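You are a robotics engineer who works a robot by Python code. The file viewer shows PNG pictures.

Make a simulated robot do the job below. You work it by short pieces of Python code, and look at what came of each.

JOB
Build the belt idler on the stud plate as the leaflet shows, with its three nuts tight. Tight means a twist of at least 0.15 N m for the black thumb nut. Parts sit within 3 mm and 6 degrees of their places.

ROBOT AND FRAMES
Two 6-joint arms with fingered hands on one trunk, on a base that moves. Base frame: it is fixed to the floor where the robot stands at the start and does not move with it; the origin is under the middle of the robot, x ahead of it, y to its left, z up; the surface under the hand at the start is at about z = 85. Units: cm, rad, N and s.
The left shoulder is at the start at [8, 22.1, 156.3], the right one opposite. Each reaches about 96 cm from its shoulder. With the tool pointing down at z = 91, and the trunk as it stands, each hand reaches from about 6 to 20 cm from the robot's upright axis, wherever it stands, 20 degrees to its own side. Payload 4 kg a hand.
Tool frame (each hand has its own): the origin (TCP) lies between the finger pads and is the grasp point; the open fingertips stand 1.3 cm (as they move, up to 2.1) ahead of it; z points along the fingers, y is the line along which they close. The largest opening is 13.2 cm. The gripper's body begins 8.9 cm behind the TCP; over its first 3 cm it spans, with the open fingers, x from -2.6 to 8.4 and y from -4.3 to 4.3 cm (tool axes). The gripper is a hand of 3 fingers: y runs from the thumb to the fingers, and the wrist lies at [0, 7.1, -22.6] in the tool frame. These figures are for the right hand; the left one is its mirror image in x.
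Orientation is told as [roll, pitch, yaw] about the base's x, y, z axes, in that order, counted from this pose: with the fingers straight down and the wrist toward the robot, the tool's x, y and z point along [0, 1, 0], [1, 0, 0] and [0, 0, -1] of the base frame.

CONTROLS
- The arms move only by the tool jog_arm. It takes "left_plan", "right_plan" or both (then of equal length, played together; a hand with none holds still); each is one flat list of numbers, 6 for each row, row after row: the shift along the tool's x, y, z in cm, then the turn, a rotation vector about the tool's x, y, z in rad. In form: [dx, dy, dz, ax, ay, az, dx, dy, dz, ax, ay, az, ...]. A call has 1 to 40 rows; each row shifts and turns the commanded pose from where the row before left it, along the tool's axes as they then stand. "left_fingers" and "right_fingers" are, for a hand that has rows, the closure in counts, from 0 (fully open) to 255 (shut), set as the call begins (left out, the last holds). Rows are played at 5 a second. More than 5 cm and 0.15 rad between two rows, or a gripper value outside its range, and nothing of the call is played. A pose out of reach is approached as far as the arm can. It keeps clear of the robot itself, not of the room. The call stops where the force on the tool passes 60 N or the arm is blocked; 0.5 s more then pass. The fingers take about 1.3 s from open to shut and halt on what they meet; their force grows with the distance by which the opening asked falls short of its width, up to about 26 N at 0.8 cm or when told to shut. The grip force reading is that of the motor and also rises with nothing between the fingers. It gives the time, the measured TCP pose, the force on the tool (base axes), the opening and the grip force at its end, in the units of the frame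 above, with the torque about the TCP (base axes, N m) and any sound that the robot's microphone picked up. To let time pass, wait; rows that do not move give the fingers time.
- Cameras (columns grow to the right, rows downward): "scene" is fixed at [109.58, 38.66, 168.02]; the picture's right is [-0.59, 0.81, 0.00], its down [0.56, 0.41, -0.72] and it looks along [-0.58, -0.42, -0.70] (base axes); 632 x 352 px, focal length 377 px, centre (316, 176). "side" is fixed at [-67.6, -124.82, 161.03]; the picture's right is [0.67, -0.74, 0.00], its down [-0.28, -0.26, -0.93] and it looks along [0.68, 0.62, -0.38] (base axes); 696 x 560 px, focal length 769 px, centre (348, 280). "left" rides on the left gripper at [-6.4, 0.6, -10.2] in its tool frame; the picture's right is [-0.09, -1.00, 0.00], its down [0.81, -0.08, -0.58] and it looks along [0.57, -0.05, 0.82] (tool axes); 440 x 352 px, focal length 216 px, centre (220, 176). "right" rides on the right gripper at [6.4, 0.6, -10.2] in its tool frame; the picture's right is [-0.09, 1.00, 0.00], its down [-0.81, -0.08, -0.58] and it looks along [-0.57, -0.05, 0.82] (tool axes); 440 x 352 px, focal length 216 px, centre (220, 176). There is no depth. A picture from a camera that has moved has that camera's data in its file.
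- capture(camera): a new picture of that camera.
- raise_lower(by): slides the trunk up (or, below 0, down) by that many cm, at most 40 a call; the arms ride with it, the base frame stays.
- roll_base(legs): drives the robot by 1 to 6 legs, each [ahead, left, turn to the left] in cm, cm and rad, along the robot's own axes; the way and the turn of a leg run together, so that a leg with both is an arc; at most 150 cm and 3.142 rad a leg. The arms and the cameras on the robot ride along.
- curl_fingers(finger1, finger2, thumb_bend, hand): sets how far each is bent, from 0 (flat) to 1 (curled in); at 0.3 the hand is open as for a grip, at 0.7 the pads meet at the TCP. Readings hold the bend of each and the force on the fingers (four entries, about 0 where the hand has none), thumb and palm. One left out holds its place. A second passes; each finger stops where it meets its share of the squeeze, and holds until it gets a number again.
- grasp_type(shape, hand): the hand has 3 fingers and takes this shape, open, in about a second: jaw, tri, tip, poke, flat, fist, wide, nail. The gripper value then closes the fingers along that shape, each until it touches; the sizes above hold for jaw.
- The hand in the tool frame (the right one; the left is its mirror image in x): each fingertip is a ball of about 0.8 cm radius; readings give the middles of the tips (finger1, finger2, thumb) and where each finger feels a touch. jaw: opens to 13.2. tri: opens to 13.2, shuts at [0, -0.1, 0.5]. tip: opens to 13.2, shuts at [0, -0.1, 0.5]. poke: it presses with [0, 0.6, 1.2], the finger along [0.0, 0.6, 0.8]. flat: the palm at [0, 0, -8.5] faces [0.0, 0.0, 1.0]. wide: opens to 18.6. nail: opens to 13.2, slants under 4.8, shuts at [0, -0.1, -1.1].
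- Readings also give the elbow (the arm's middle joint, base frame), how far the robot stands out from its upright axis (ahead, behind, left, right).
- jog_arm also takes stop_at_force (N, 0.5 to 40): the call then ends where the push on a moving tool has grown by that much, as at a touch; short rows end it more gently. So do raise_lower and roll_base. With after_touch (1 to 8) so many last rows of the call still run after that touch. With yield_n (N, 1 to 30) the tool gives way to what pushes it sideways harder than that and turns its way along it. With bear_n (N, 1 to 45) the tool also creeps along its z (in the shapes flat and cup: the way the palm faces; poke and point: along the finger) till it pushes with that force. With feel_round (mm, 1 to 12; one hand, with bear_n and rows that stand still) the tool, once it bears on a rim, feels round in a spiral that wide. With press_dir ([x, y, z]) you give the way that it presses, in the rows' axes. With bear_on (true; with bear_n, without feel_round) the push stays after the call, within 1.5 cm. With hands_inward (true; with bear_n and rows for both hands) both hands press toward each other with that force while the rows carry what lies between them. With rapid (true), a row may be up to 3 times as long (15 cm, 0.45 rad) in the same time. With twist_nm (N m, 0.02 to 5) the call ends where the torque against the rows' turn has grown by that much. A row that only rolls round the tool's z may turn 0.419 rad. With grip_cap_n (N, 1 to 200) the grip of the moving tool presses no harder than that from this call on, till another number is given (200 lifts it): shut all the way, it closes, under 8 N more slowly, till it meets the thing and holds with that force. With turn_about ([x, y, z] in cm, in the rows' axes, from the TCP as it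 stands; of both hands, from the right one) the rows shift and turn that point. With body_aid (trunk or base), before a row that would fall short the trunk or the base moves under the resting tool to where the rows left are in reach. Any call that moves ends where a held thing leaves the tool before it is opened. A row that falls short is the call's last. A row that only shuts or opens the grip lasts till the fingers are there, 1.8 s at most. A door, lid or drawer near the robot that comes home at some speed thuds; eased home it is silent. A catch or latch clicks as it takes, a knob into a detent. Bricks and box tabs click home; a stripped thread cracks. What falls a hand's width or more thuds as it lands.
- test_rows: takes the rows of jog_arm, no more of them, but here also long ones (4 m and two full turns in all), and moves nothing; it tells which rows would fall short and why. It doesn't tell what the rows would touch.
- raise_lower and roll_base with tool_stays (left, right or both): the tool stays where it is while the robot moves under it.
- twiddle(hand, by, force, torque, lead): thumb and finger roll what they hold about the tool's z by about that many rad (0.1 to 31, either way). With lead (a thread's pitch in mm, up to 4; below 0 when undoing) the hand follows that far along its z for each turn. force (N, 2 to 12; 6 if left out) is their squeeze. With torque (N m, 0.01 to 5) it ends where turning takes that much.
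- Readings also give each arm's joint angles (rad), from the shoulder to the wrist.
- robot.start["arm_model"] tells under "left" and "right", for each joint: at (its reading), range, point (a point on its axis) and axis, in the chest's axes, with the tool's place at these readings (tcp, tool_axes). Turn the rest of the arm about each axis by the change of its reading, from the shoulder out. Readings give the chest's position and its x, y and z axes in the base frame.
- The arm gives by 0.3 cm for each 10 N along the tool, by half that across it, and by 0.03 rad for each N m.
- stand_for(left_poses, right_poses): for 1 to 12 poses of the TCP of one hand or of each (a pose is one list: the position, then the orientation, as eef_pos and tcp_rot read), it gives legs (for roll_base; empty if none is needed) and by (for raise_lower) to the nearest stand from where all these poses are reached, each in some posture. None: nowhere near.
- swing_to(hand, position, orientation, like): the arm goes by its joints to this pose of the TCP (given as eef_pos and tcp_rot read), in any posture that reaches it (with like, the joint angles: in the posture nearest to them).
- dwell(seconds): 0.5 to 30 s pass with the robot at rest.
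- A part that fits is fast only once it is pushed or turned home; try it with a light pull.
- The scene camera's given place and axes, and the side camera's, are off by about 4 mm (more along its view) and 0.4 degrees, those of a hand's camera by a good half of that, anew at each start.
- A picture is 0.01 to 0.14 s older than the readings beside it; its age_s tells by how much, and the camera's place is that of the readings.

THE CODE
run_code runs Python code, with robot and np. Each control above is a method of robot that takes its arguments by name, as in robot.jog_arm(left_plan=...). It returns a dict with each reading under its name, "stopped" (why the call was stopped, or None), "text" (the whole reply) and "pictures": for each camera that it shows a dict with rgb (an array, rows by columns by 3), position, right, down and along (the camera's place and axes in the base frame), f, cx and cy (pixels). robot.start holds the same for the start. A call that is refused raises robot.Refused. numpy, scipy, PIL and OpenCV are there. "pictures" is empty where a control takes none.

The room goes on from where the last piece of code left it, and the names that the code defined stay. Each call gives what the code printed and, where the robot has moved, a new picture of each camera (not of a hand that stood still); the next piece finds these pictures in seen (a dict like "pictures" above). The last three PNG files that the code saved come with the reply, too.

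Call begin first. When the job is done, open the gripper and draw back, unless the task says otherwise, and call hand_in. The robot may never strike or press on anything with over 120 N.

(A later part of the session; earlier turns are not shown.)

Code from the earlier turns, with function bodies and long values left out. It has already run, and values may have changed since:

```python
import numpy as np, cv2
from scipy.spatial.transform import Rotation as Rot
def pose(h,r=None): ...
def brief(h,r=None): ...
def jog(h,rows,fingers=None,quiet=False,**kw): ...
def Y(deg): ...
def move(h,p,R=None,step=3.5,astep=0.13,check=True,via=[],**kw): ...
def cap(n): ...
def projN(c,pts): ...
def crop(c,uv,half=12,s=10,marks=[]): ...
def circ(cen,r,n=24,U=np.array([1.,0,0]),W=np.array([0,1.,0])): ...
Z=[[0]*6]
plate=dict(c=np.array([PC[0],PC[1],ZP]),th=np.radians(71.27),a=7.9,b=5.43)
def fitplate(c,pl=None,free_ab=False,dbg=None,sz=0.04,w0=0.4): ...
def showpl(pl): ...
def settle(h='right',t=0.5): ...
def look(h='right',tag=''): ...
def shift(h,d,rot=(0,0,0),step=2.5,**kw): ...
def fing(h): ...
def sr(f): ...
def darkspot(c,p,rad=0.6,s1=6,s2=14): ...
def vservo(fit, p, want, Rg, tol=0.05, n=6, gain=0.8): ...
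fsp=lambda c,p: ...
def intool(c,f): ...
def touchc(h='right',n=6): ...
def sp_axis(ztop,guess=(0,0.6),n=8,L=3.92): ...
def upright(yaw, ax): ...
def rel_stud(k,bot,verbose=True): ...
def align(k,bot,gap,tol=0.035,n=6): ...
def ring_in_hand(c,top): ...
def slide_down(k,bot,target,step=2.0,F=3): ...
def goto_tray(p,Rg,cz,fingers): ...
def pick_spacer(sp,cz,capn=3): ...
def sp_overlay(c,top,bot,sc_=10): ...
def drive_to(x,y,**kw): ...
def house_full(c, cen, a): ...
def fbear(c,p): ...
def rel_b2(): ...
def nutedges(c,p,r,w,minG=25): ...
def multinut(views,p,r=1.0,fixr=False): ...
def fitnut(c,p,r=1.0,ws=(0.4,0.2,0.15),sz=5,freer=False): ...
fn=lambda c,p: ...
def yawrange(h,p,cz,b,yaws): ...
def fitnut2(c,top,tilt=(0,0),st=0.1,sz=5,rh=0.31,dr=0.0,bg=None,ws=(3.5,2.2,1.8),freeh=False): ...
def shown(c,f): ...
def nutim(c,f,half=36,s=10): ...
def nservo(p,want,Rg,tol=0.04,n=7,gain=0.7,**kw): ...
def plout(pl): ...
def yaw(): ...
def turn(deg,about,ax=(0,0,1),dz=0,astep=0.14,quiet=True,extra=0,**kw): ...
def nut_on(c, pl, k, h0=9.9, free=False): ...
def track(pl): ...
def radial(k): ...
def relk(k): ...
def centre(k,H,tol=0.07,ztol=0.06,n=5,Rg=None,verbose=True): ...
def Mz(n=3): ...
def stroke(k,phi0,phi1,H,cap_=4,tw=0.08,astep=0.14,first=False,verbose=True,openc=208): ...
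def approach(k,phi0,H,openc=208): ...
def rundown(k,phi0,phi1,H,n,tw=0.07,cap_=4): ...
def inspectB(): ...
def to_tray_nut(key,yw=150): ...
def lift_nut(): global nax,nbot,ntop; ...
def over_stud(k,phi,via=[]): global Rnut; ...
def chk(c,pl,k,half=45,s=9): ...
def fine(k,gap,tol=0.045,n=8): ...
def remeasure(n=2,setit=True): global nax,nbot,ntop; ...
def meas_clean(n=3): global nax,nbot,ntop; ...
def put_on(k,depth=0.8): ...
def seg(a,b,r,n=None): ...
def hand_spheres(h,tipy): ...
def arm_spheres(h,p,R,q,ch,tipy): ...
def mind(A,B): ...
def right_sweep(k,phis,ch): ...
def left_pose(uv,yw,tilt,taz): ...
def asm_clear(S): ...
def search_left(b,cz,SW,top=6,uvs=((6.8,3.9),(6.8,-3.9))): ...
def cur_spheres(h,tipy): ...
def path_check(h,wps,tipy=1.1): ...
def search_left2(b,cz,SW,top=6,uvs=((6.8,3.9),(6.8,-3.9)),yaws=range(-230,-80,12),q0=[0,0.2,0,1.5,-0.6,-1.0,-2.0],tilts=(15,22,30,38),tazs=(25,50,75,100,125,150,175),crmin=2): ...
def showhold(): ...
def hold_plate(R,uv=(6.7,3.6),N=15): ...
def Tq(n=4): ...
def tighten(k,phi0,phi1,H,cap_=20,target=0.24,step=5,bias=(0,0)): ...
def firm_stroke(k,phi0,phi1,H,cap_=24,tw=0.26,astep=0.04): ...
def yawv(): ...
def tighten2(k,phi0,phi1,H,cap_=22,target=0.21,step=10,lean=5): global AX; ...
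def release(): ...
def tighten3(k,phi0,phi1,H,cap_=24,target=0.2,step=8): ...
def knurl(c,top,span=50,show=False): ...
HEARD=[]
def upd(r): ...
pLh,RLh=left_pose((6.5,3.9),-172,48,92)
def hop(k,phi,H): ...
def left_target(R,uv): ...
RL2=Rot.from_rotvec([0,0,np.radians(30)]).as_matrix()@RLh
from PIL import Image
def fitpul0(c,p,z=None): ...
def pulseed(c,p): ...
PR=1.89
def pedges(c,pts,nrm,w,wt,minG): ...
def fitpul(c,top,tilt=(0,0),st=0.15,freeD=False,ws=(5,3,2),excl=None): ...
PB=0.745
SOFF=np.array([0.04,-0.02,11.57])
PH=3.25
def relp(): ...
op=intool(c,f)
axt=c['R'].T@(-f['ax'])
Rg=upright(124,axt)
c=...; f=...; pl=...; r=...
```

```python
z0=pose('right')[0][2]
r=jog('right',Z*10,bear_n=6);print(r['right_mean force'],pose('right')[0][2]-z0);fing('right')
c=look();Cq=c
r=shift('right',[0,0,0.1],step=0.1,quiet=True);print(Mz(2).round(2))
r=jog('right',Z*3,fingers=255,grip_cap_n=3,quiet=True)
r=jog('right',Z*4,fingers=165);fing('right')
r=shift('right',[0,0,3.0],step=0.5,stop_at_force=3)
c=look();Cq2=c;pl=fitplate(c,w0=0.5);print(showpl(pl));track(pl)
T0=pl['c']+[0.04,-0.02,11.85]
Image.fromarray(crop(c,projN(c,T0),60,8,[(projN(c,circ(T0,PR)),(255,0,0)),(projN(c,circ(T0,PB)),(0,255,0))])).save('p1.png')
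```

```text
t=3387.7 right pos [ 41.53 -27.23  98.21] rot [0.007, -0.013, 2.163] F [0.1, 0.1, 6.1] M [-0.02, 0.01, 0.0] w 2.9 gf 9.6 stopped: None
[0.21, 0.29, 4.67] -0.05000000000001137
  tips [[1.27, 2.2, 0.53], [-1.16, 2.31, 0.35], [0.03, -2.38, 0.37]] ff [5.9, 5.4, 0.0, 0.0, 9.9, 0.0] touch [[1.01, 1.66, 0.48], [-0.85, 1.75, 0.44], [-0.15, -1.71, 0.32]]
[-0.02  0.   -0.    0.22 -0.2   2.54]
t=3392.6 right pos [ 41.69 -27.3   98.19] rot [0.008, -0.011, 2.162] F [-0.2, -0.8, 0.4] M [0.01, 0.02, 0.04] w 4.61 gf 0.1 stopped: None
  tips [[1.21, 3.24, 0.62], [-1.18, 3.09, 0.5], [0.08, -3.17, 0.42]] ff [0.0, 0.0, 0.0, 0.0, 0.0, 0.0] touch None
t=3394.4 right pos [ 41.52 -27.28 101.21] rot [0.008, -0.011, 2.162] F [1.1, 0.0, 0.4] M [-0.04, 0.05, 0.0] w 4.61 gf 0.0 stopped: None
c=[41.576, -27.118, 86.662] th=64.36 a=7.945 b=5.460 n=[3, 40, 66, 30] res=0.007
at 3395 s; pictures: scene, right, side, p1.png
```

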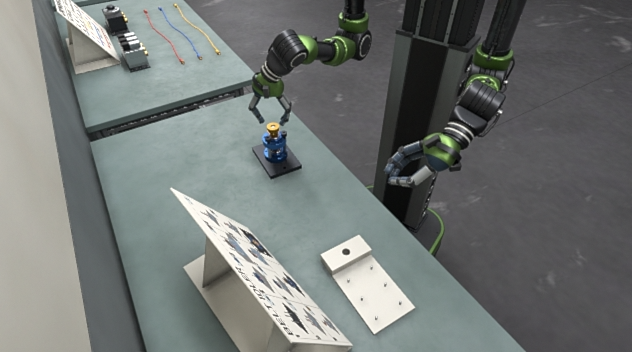

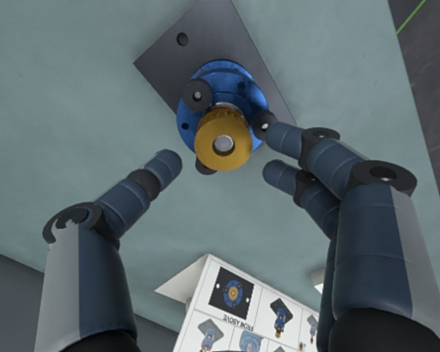

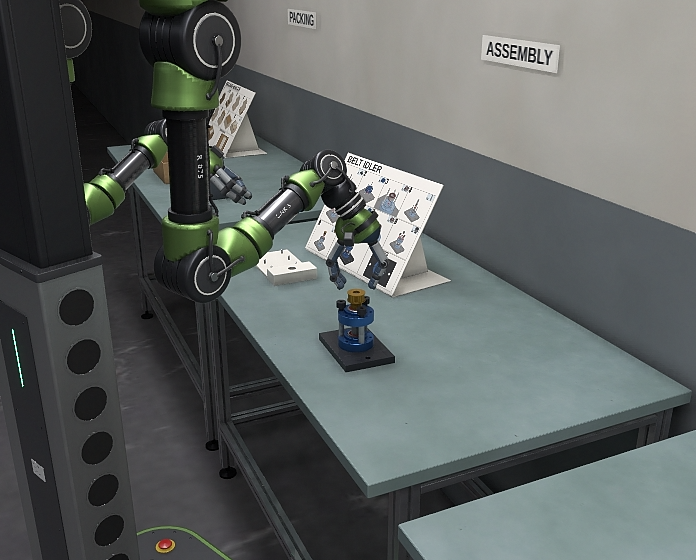

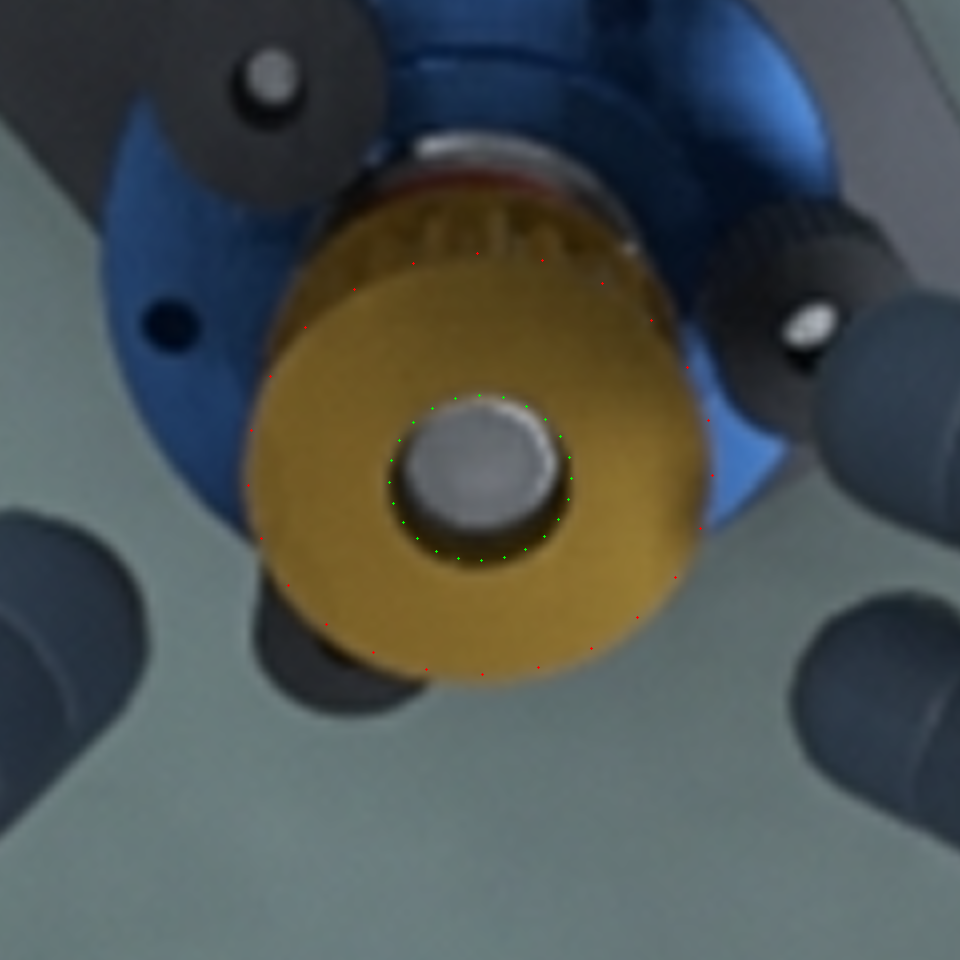

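```python
shift('right',[0,0,4],step=1.5,quiet=True)
Ctop=look()
move('right',[45,-42,108.],Y(115),step=3,quiet=True,fingers=60)
jog('left',Z*4,fingers=0,quiet=True)
Rv=Rot.from_rotvec([0,0,np.radians(-8)]).as_matrix()@RLh
camoff=Rv@np.array([-6.4,0.6,-10.2]);al=Rv@np.array([0.57,-0.05,0.82]);print(camoff,al)
d=al*[1,1,0]/np.linalg.norm(al[:2])
pcam=np.r_[plate['c'][:2],95.35]-d*21
pL=pcam-camoff;print(pL)
wp=[(pL-d*12+[0,0,5],Rv),(pL,Rv)]
w=path_check('left',wp,tipy=7.4)
if min(w[:2])>2:
    move('left',pL,Rv,via=wp[:1],step=2.5,stop_at_force=6)
    settle('left');Lf=cap('left');print(Lf['position'])
    u=projN(Lf,np.r_[plate['c'][:2],93.5]);print(u)
    Image.fromarray(crop(Lf,u,80,8)[::-1,::-1]).save('p1.png')
```

```text
[-0.03 11.86  2.14] [ 0.01 -0.99 -0.13]
[ 41.48 -17.98  93.21]
path: other arm 9.0 assembly 6.0 margin 0.36 ik err -0.00
t=3417.4 left pos [ 41.35 -17.81  93.31] rot [0.836, -0.082, 3.111] F [-0.6, -0.3, -0.4] M [0.02, 0.02, 0.01] w 13.13 gf 0.0 stopped: None
[41.39 -6.06 95.57]
[218.46 182.66]
at 3418 s; pictures: scene, right, left, side, p1.png
```

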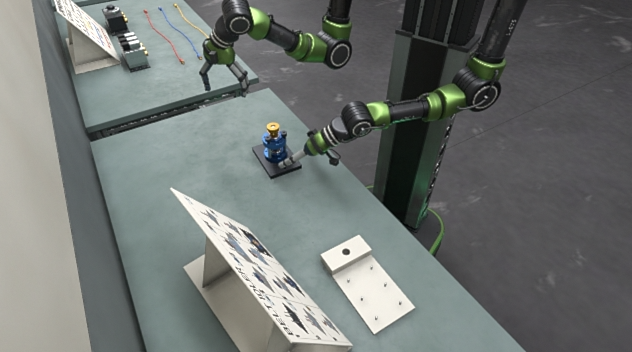

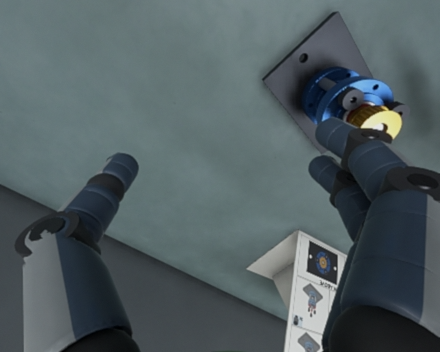

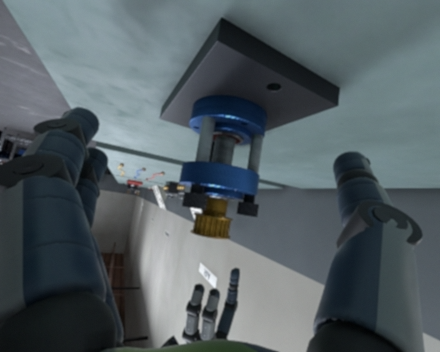

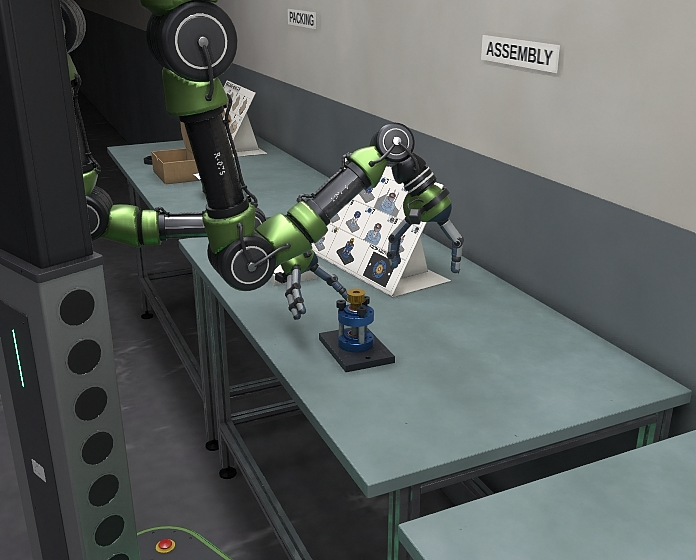

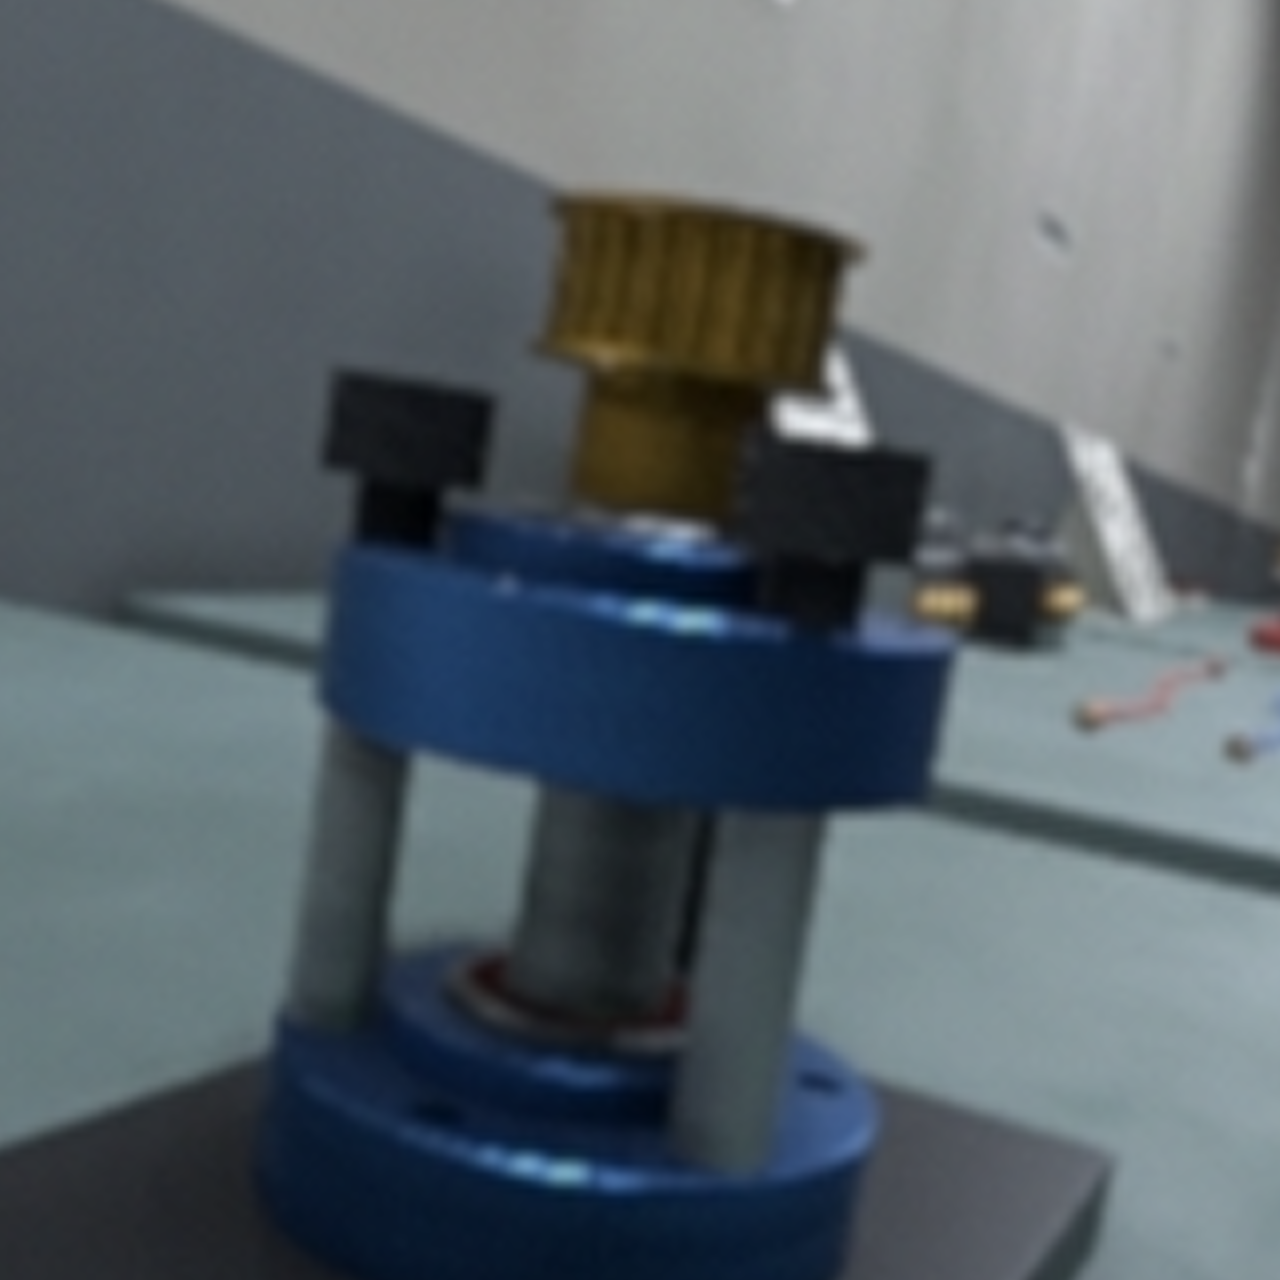

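```python
Rw=Rot.from_rotvec([0,0,np.radians(76)]).as_matrix()@Rv
al=Rw@np.array([0.57,-0.05,0.82]);side=np.cross([0,0,1],al);side/=np.linalg.norm(side)
Rw=Rot.from_rotvec(side*np.radians(15)).as_matrix()@Rw;al=Rw@np.array([0.57,-0.05,0.82]);print(al)
pw=np.array([74,2,93.])-al*28-Rw@np.array([-6.4,0.6,-10.2]);print(pw)
wp=[(pL-d*12+[0,0,7],Rv),(np.array([50,6,102.]),RL2),(pw,Rw)]
w=path_check('left',wp,tipy=7.4)
move('left',pw,Rw,via=wp[:-1],step=3)
settle('left');Lg=cap('left')
Image.fromarray(Lg['rgb'][::-1,::-1]).resize((1760,1408),Image.LANCZOS).save('p1.png')
Image.fromarray(crop(Ctop,projN(Ctop,np.r_[plate['c'][:2],93]),85,6)).save('p2.png')
```

```text
[ 0.9  -0.22 -0.38]
[59.46  5.49 98.6 ]
path: other arm 9.0 assembly 7.3 margin 0.42 ik err -0.00
t=3422.0 left pos [59.72  5.32 98.77] rot [0.577, -0.086, -1.83] F [-1.1, 0.3, 0.3] M [0.0, -0.02, 0.03] w 13.13 gf 0.0 stopped: None
at 3422 s; pictures: scene, left, side, p1.png, p2.png
```

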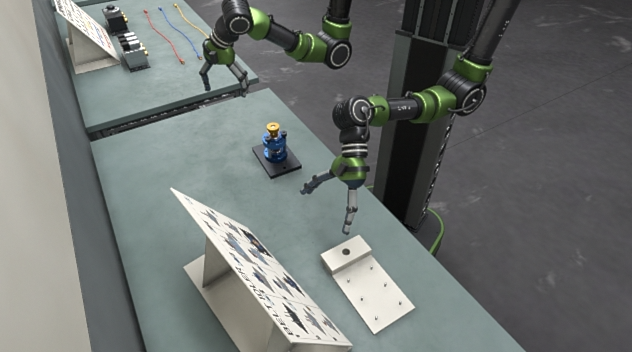

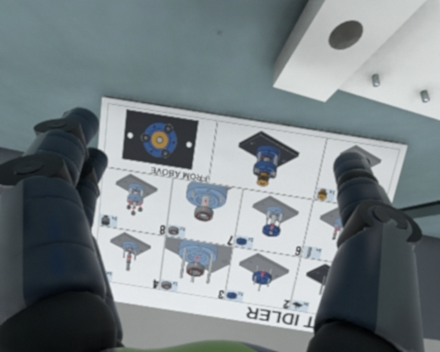

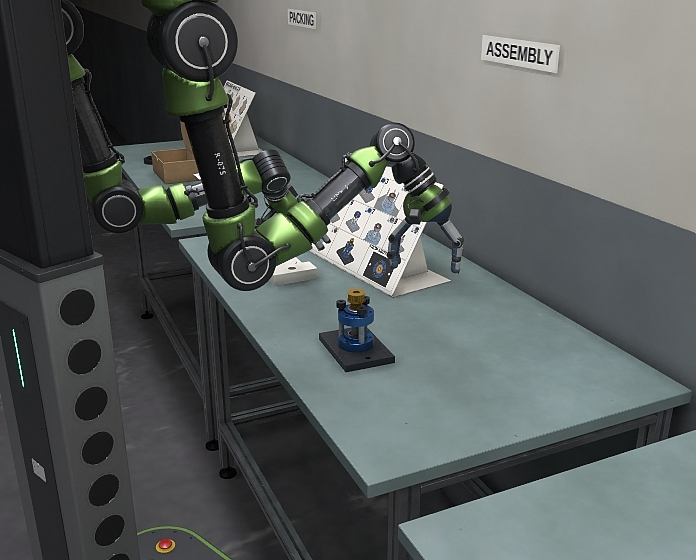

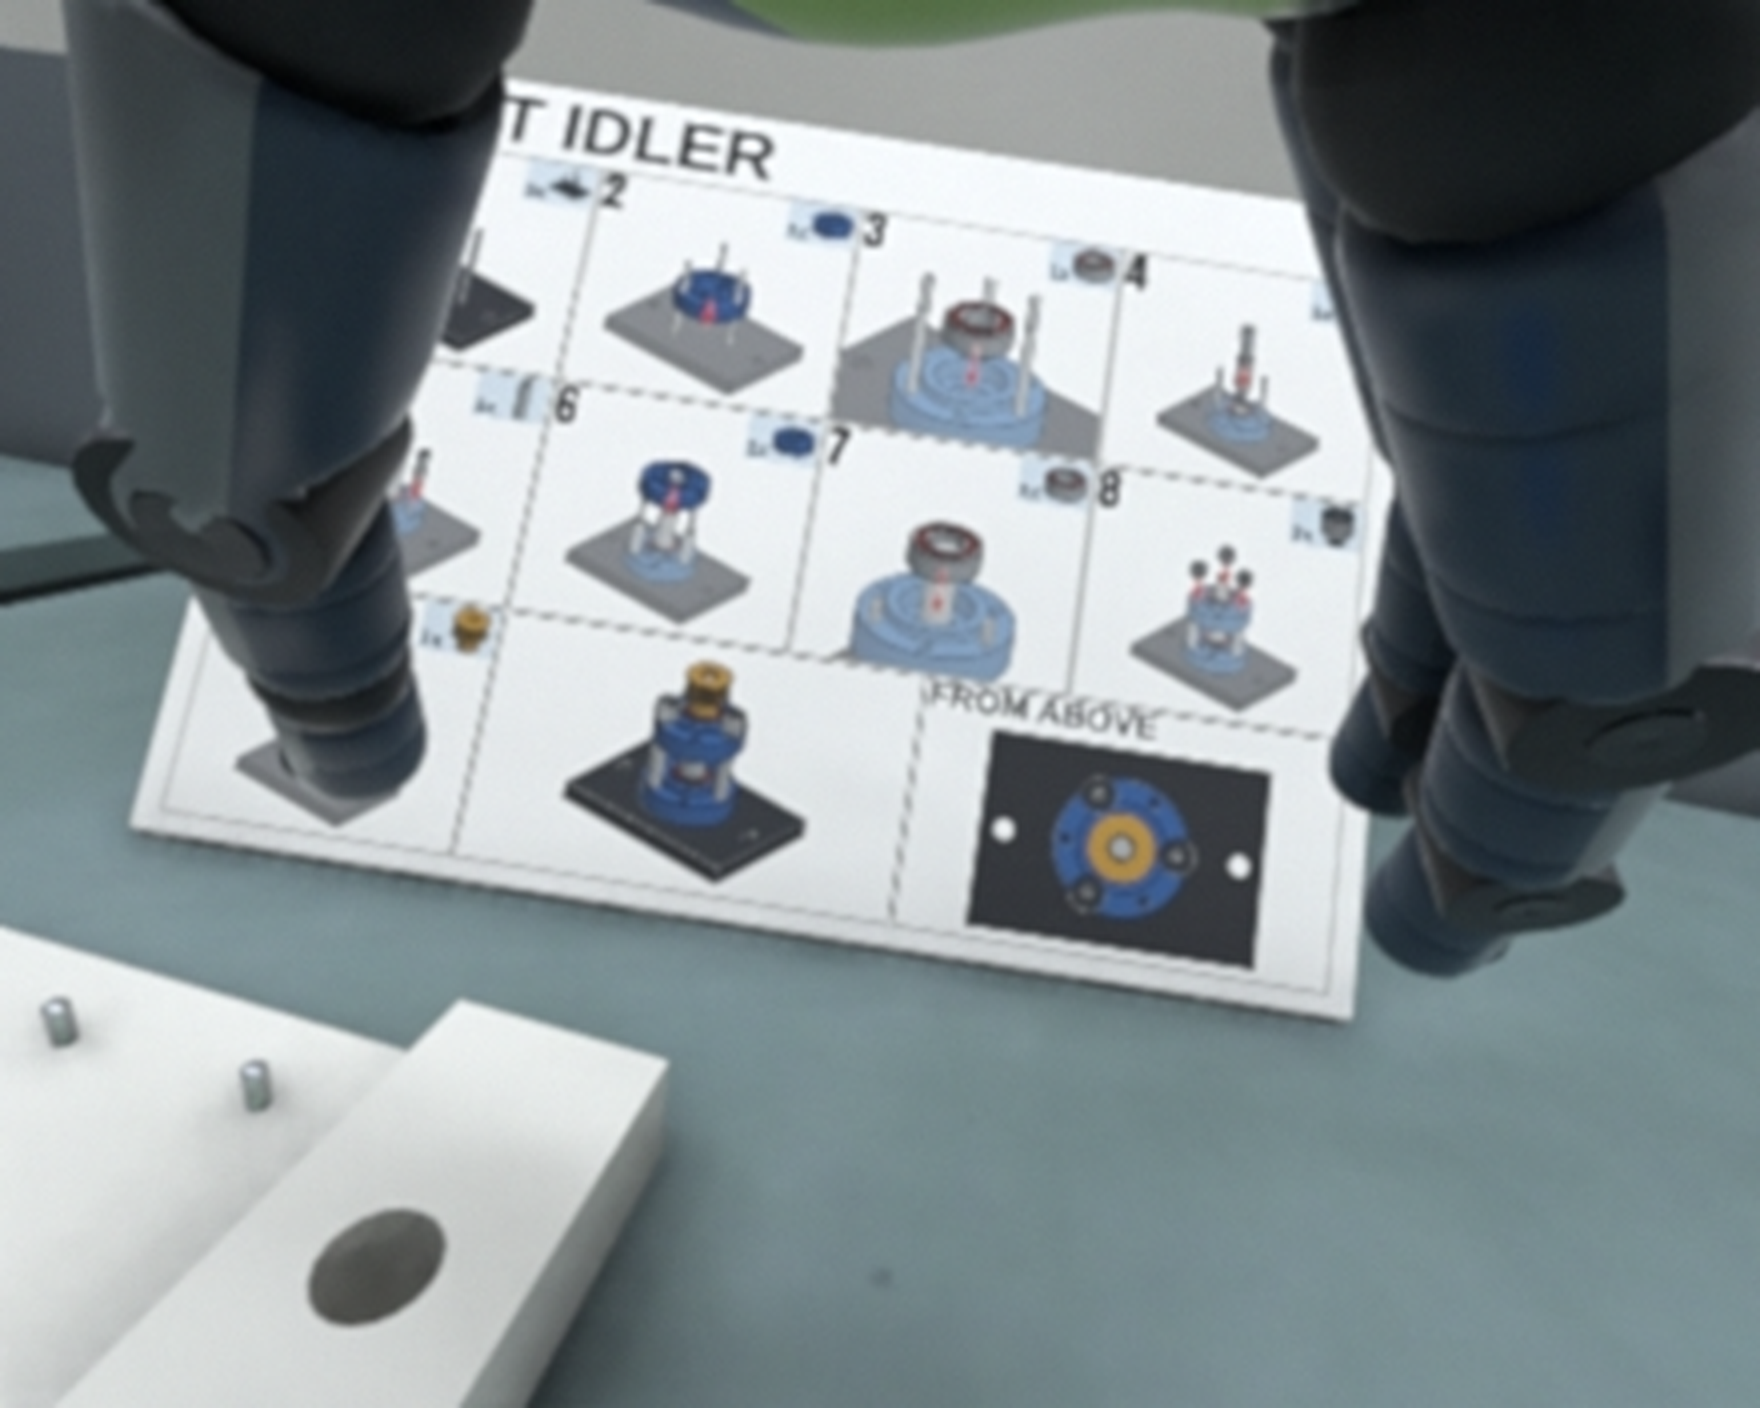

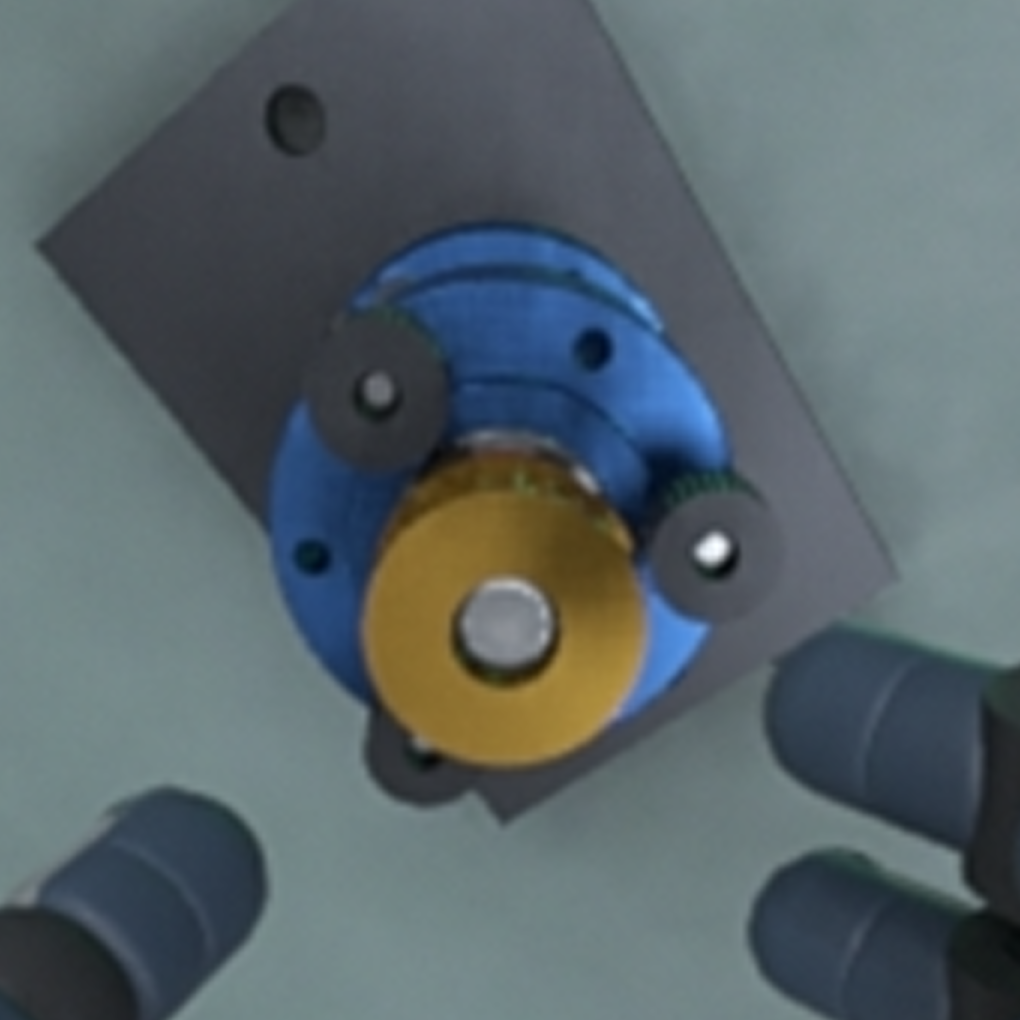

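```python
move('left',[48,20,110.],Rw,step=3)
move('right',[42,-50,112.],Y(105),step=3,fingers=0,grip_cap_n=200)
r=settle('right',1.0)
cs=cap('side');cc=cap('scene')
a=cs['rgb'][255:395,285:455];b_=cc['rgb'][95:215,205:345]
Image.fromarray(np.hstack([cv2.resize(a,(850,700),interpolation=cv2.INTER_CUBIC),cv2.resize(b_,(817,700),interpolation=cv2.INTER_CUBIC)])).save('p1.png')
print(HEARD,r['left_gripper_width'],r['right_gripper_width'],r['left_mean force'],r['right_mean force'])
```

```text
t=3424.6 left pos [ 47.88  20.02 109.95] rot [0.57, -0.086, -1.833] F [-0.4, -0.8, -1.2] M [0.01, 0.02, -0.05] w 13.13 gf 0.1 stopped: None
t=3426.2 right pos [ 42.07 -49.84 111.96] rot [0.003, -0.002, 1.832] F [-0.7, 0.5, -0.4] M [0.03, 0.01, -0.01] w 13.21 gf 0.1 stopped: None
[(3383.5, 'heard: snap')] 13.13 13.21 [-0.2, -0.06, -0.33] [0.14, 0.05, 0.06]
at 3427 s; pictures: scene, right, left, side, p1.png
```

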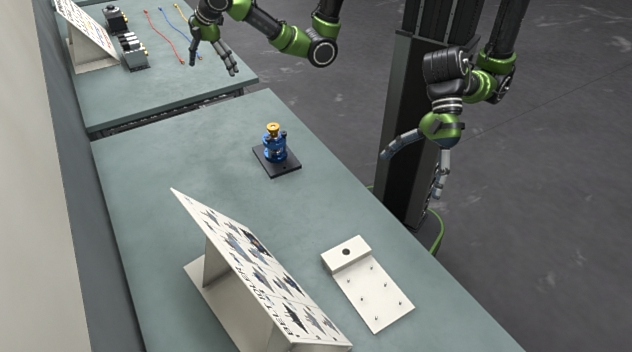

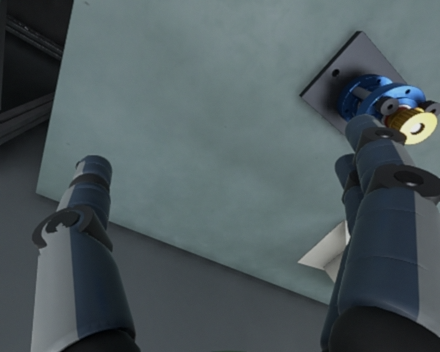

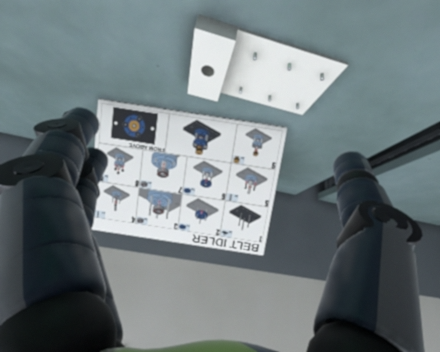

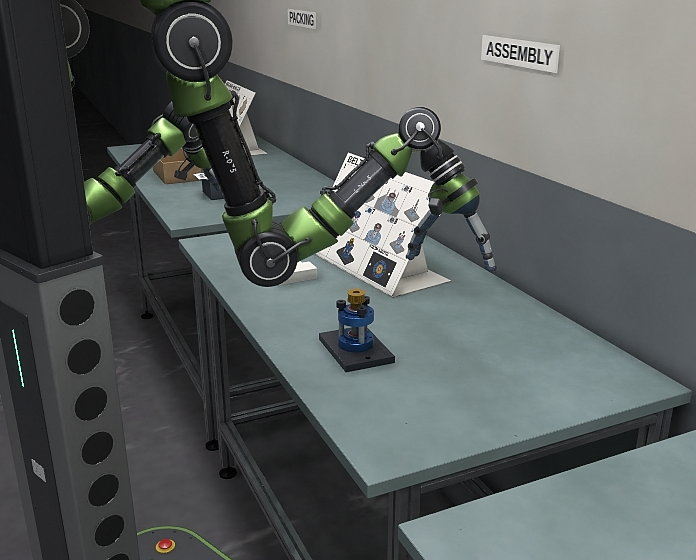

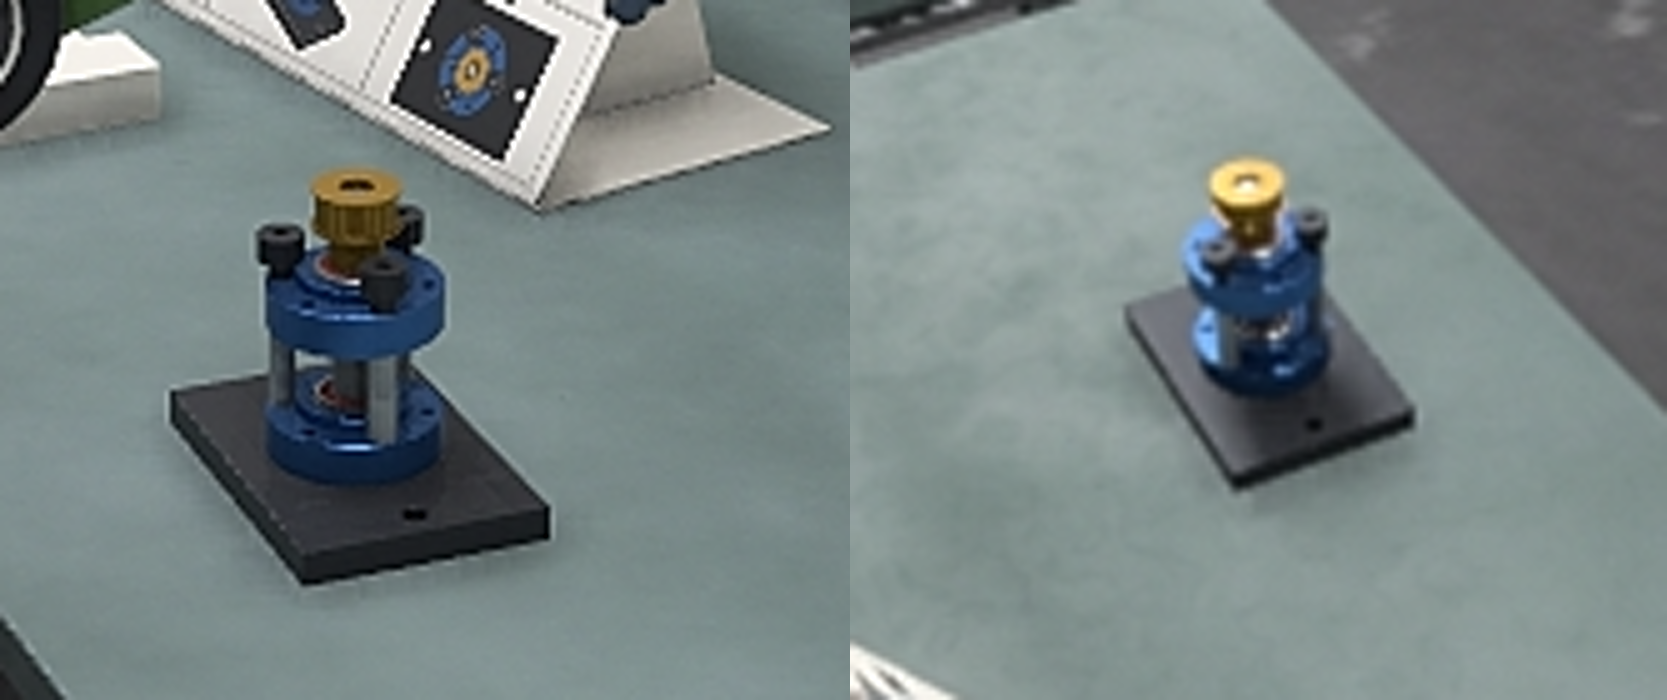

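Request:
hand_in()

```text
Handed in.
```

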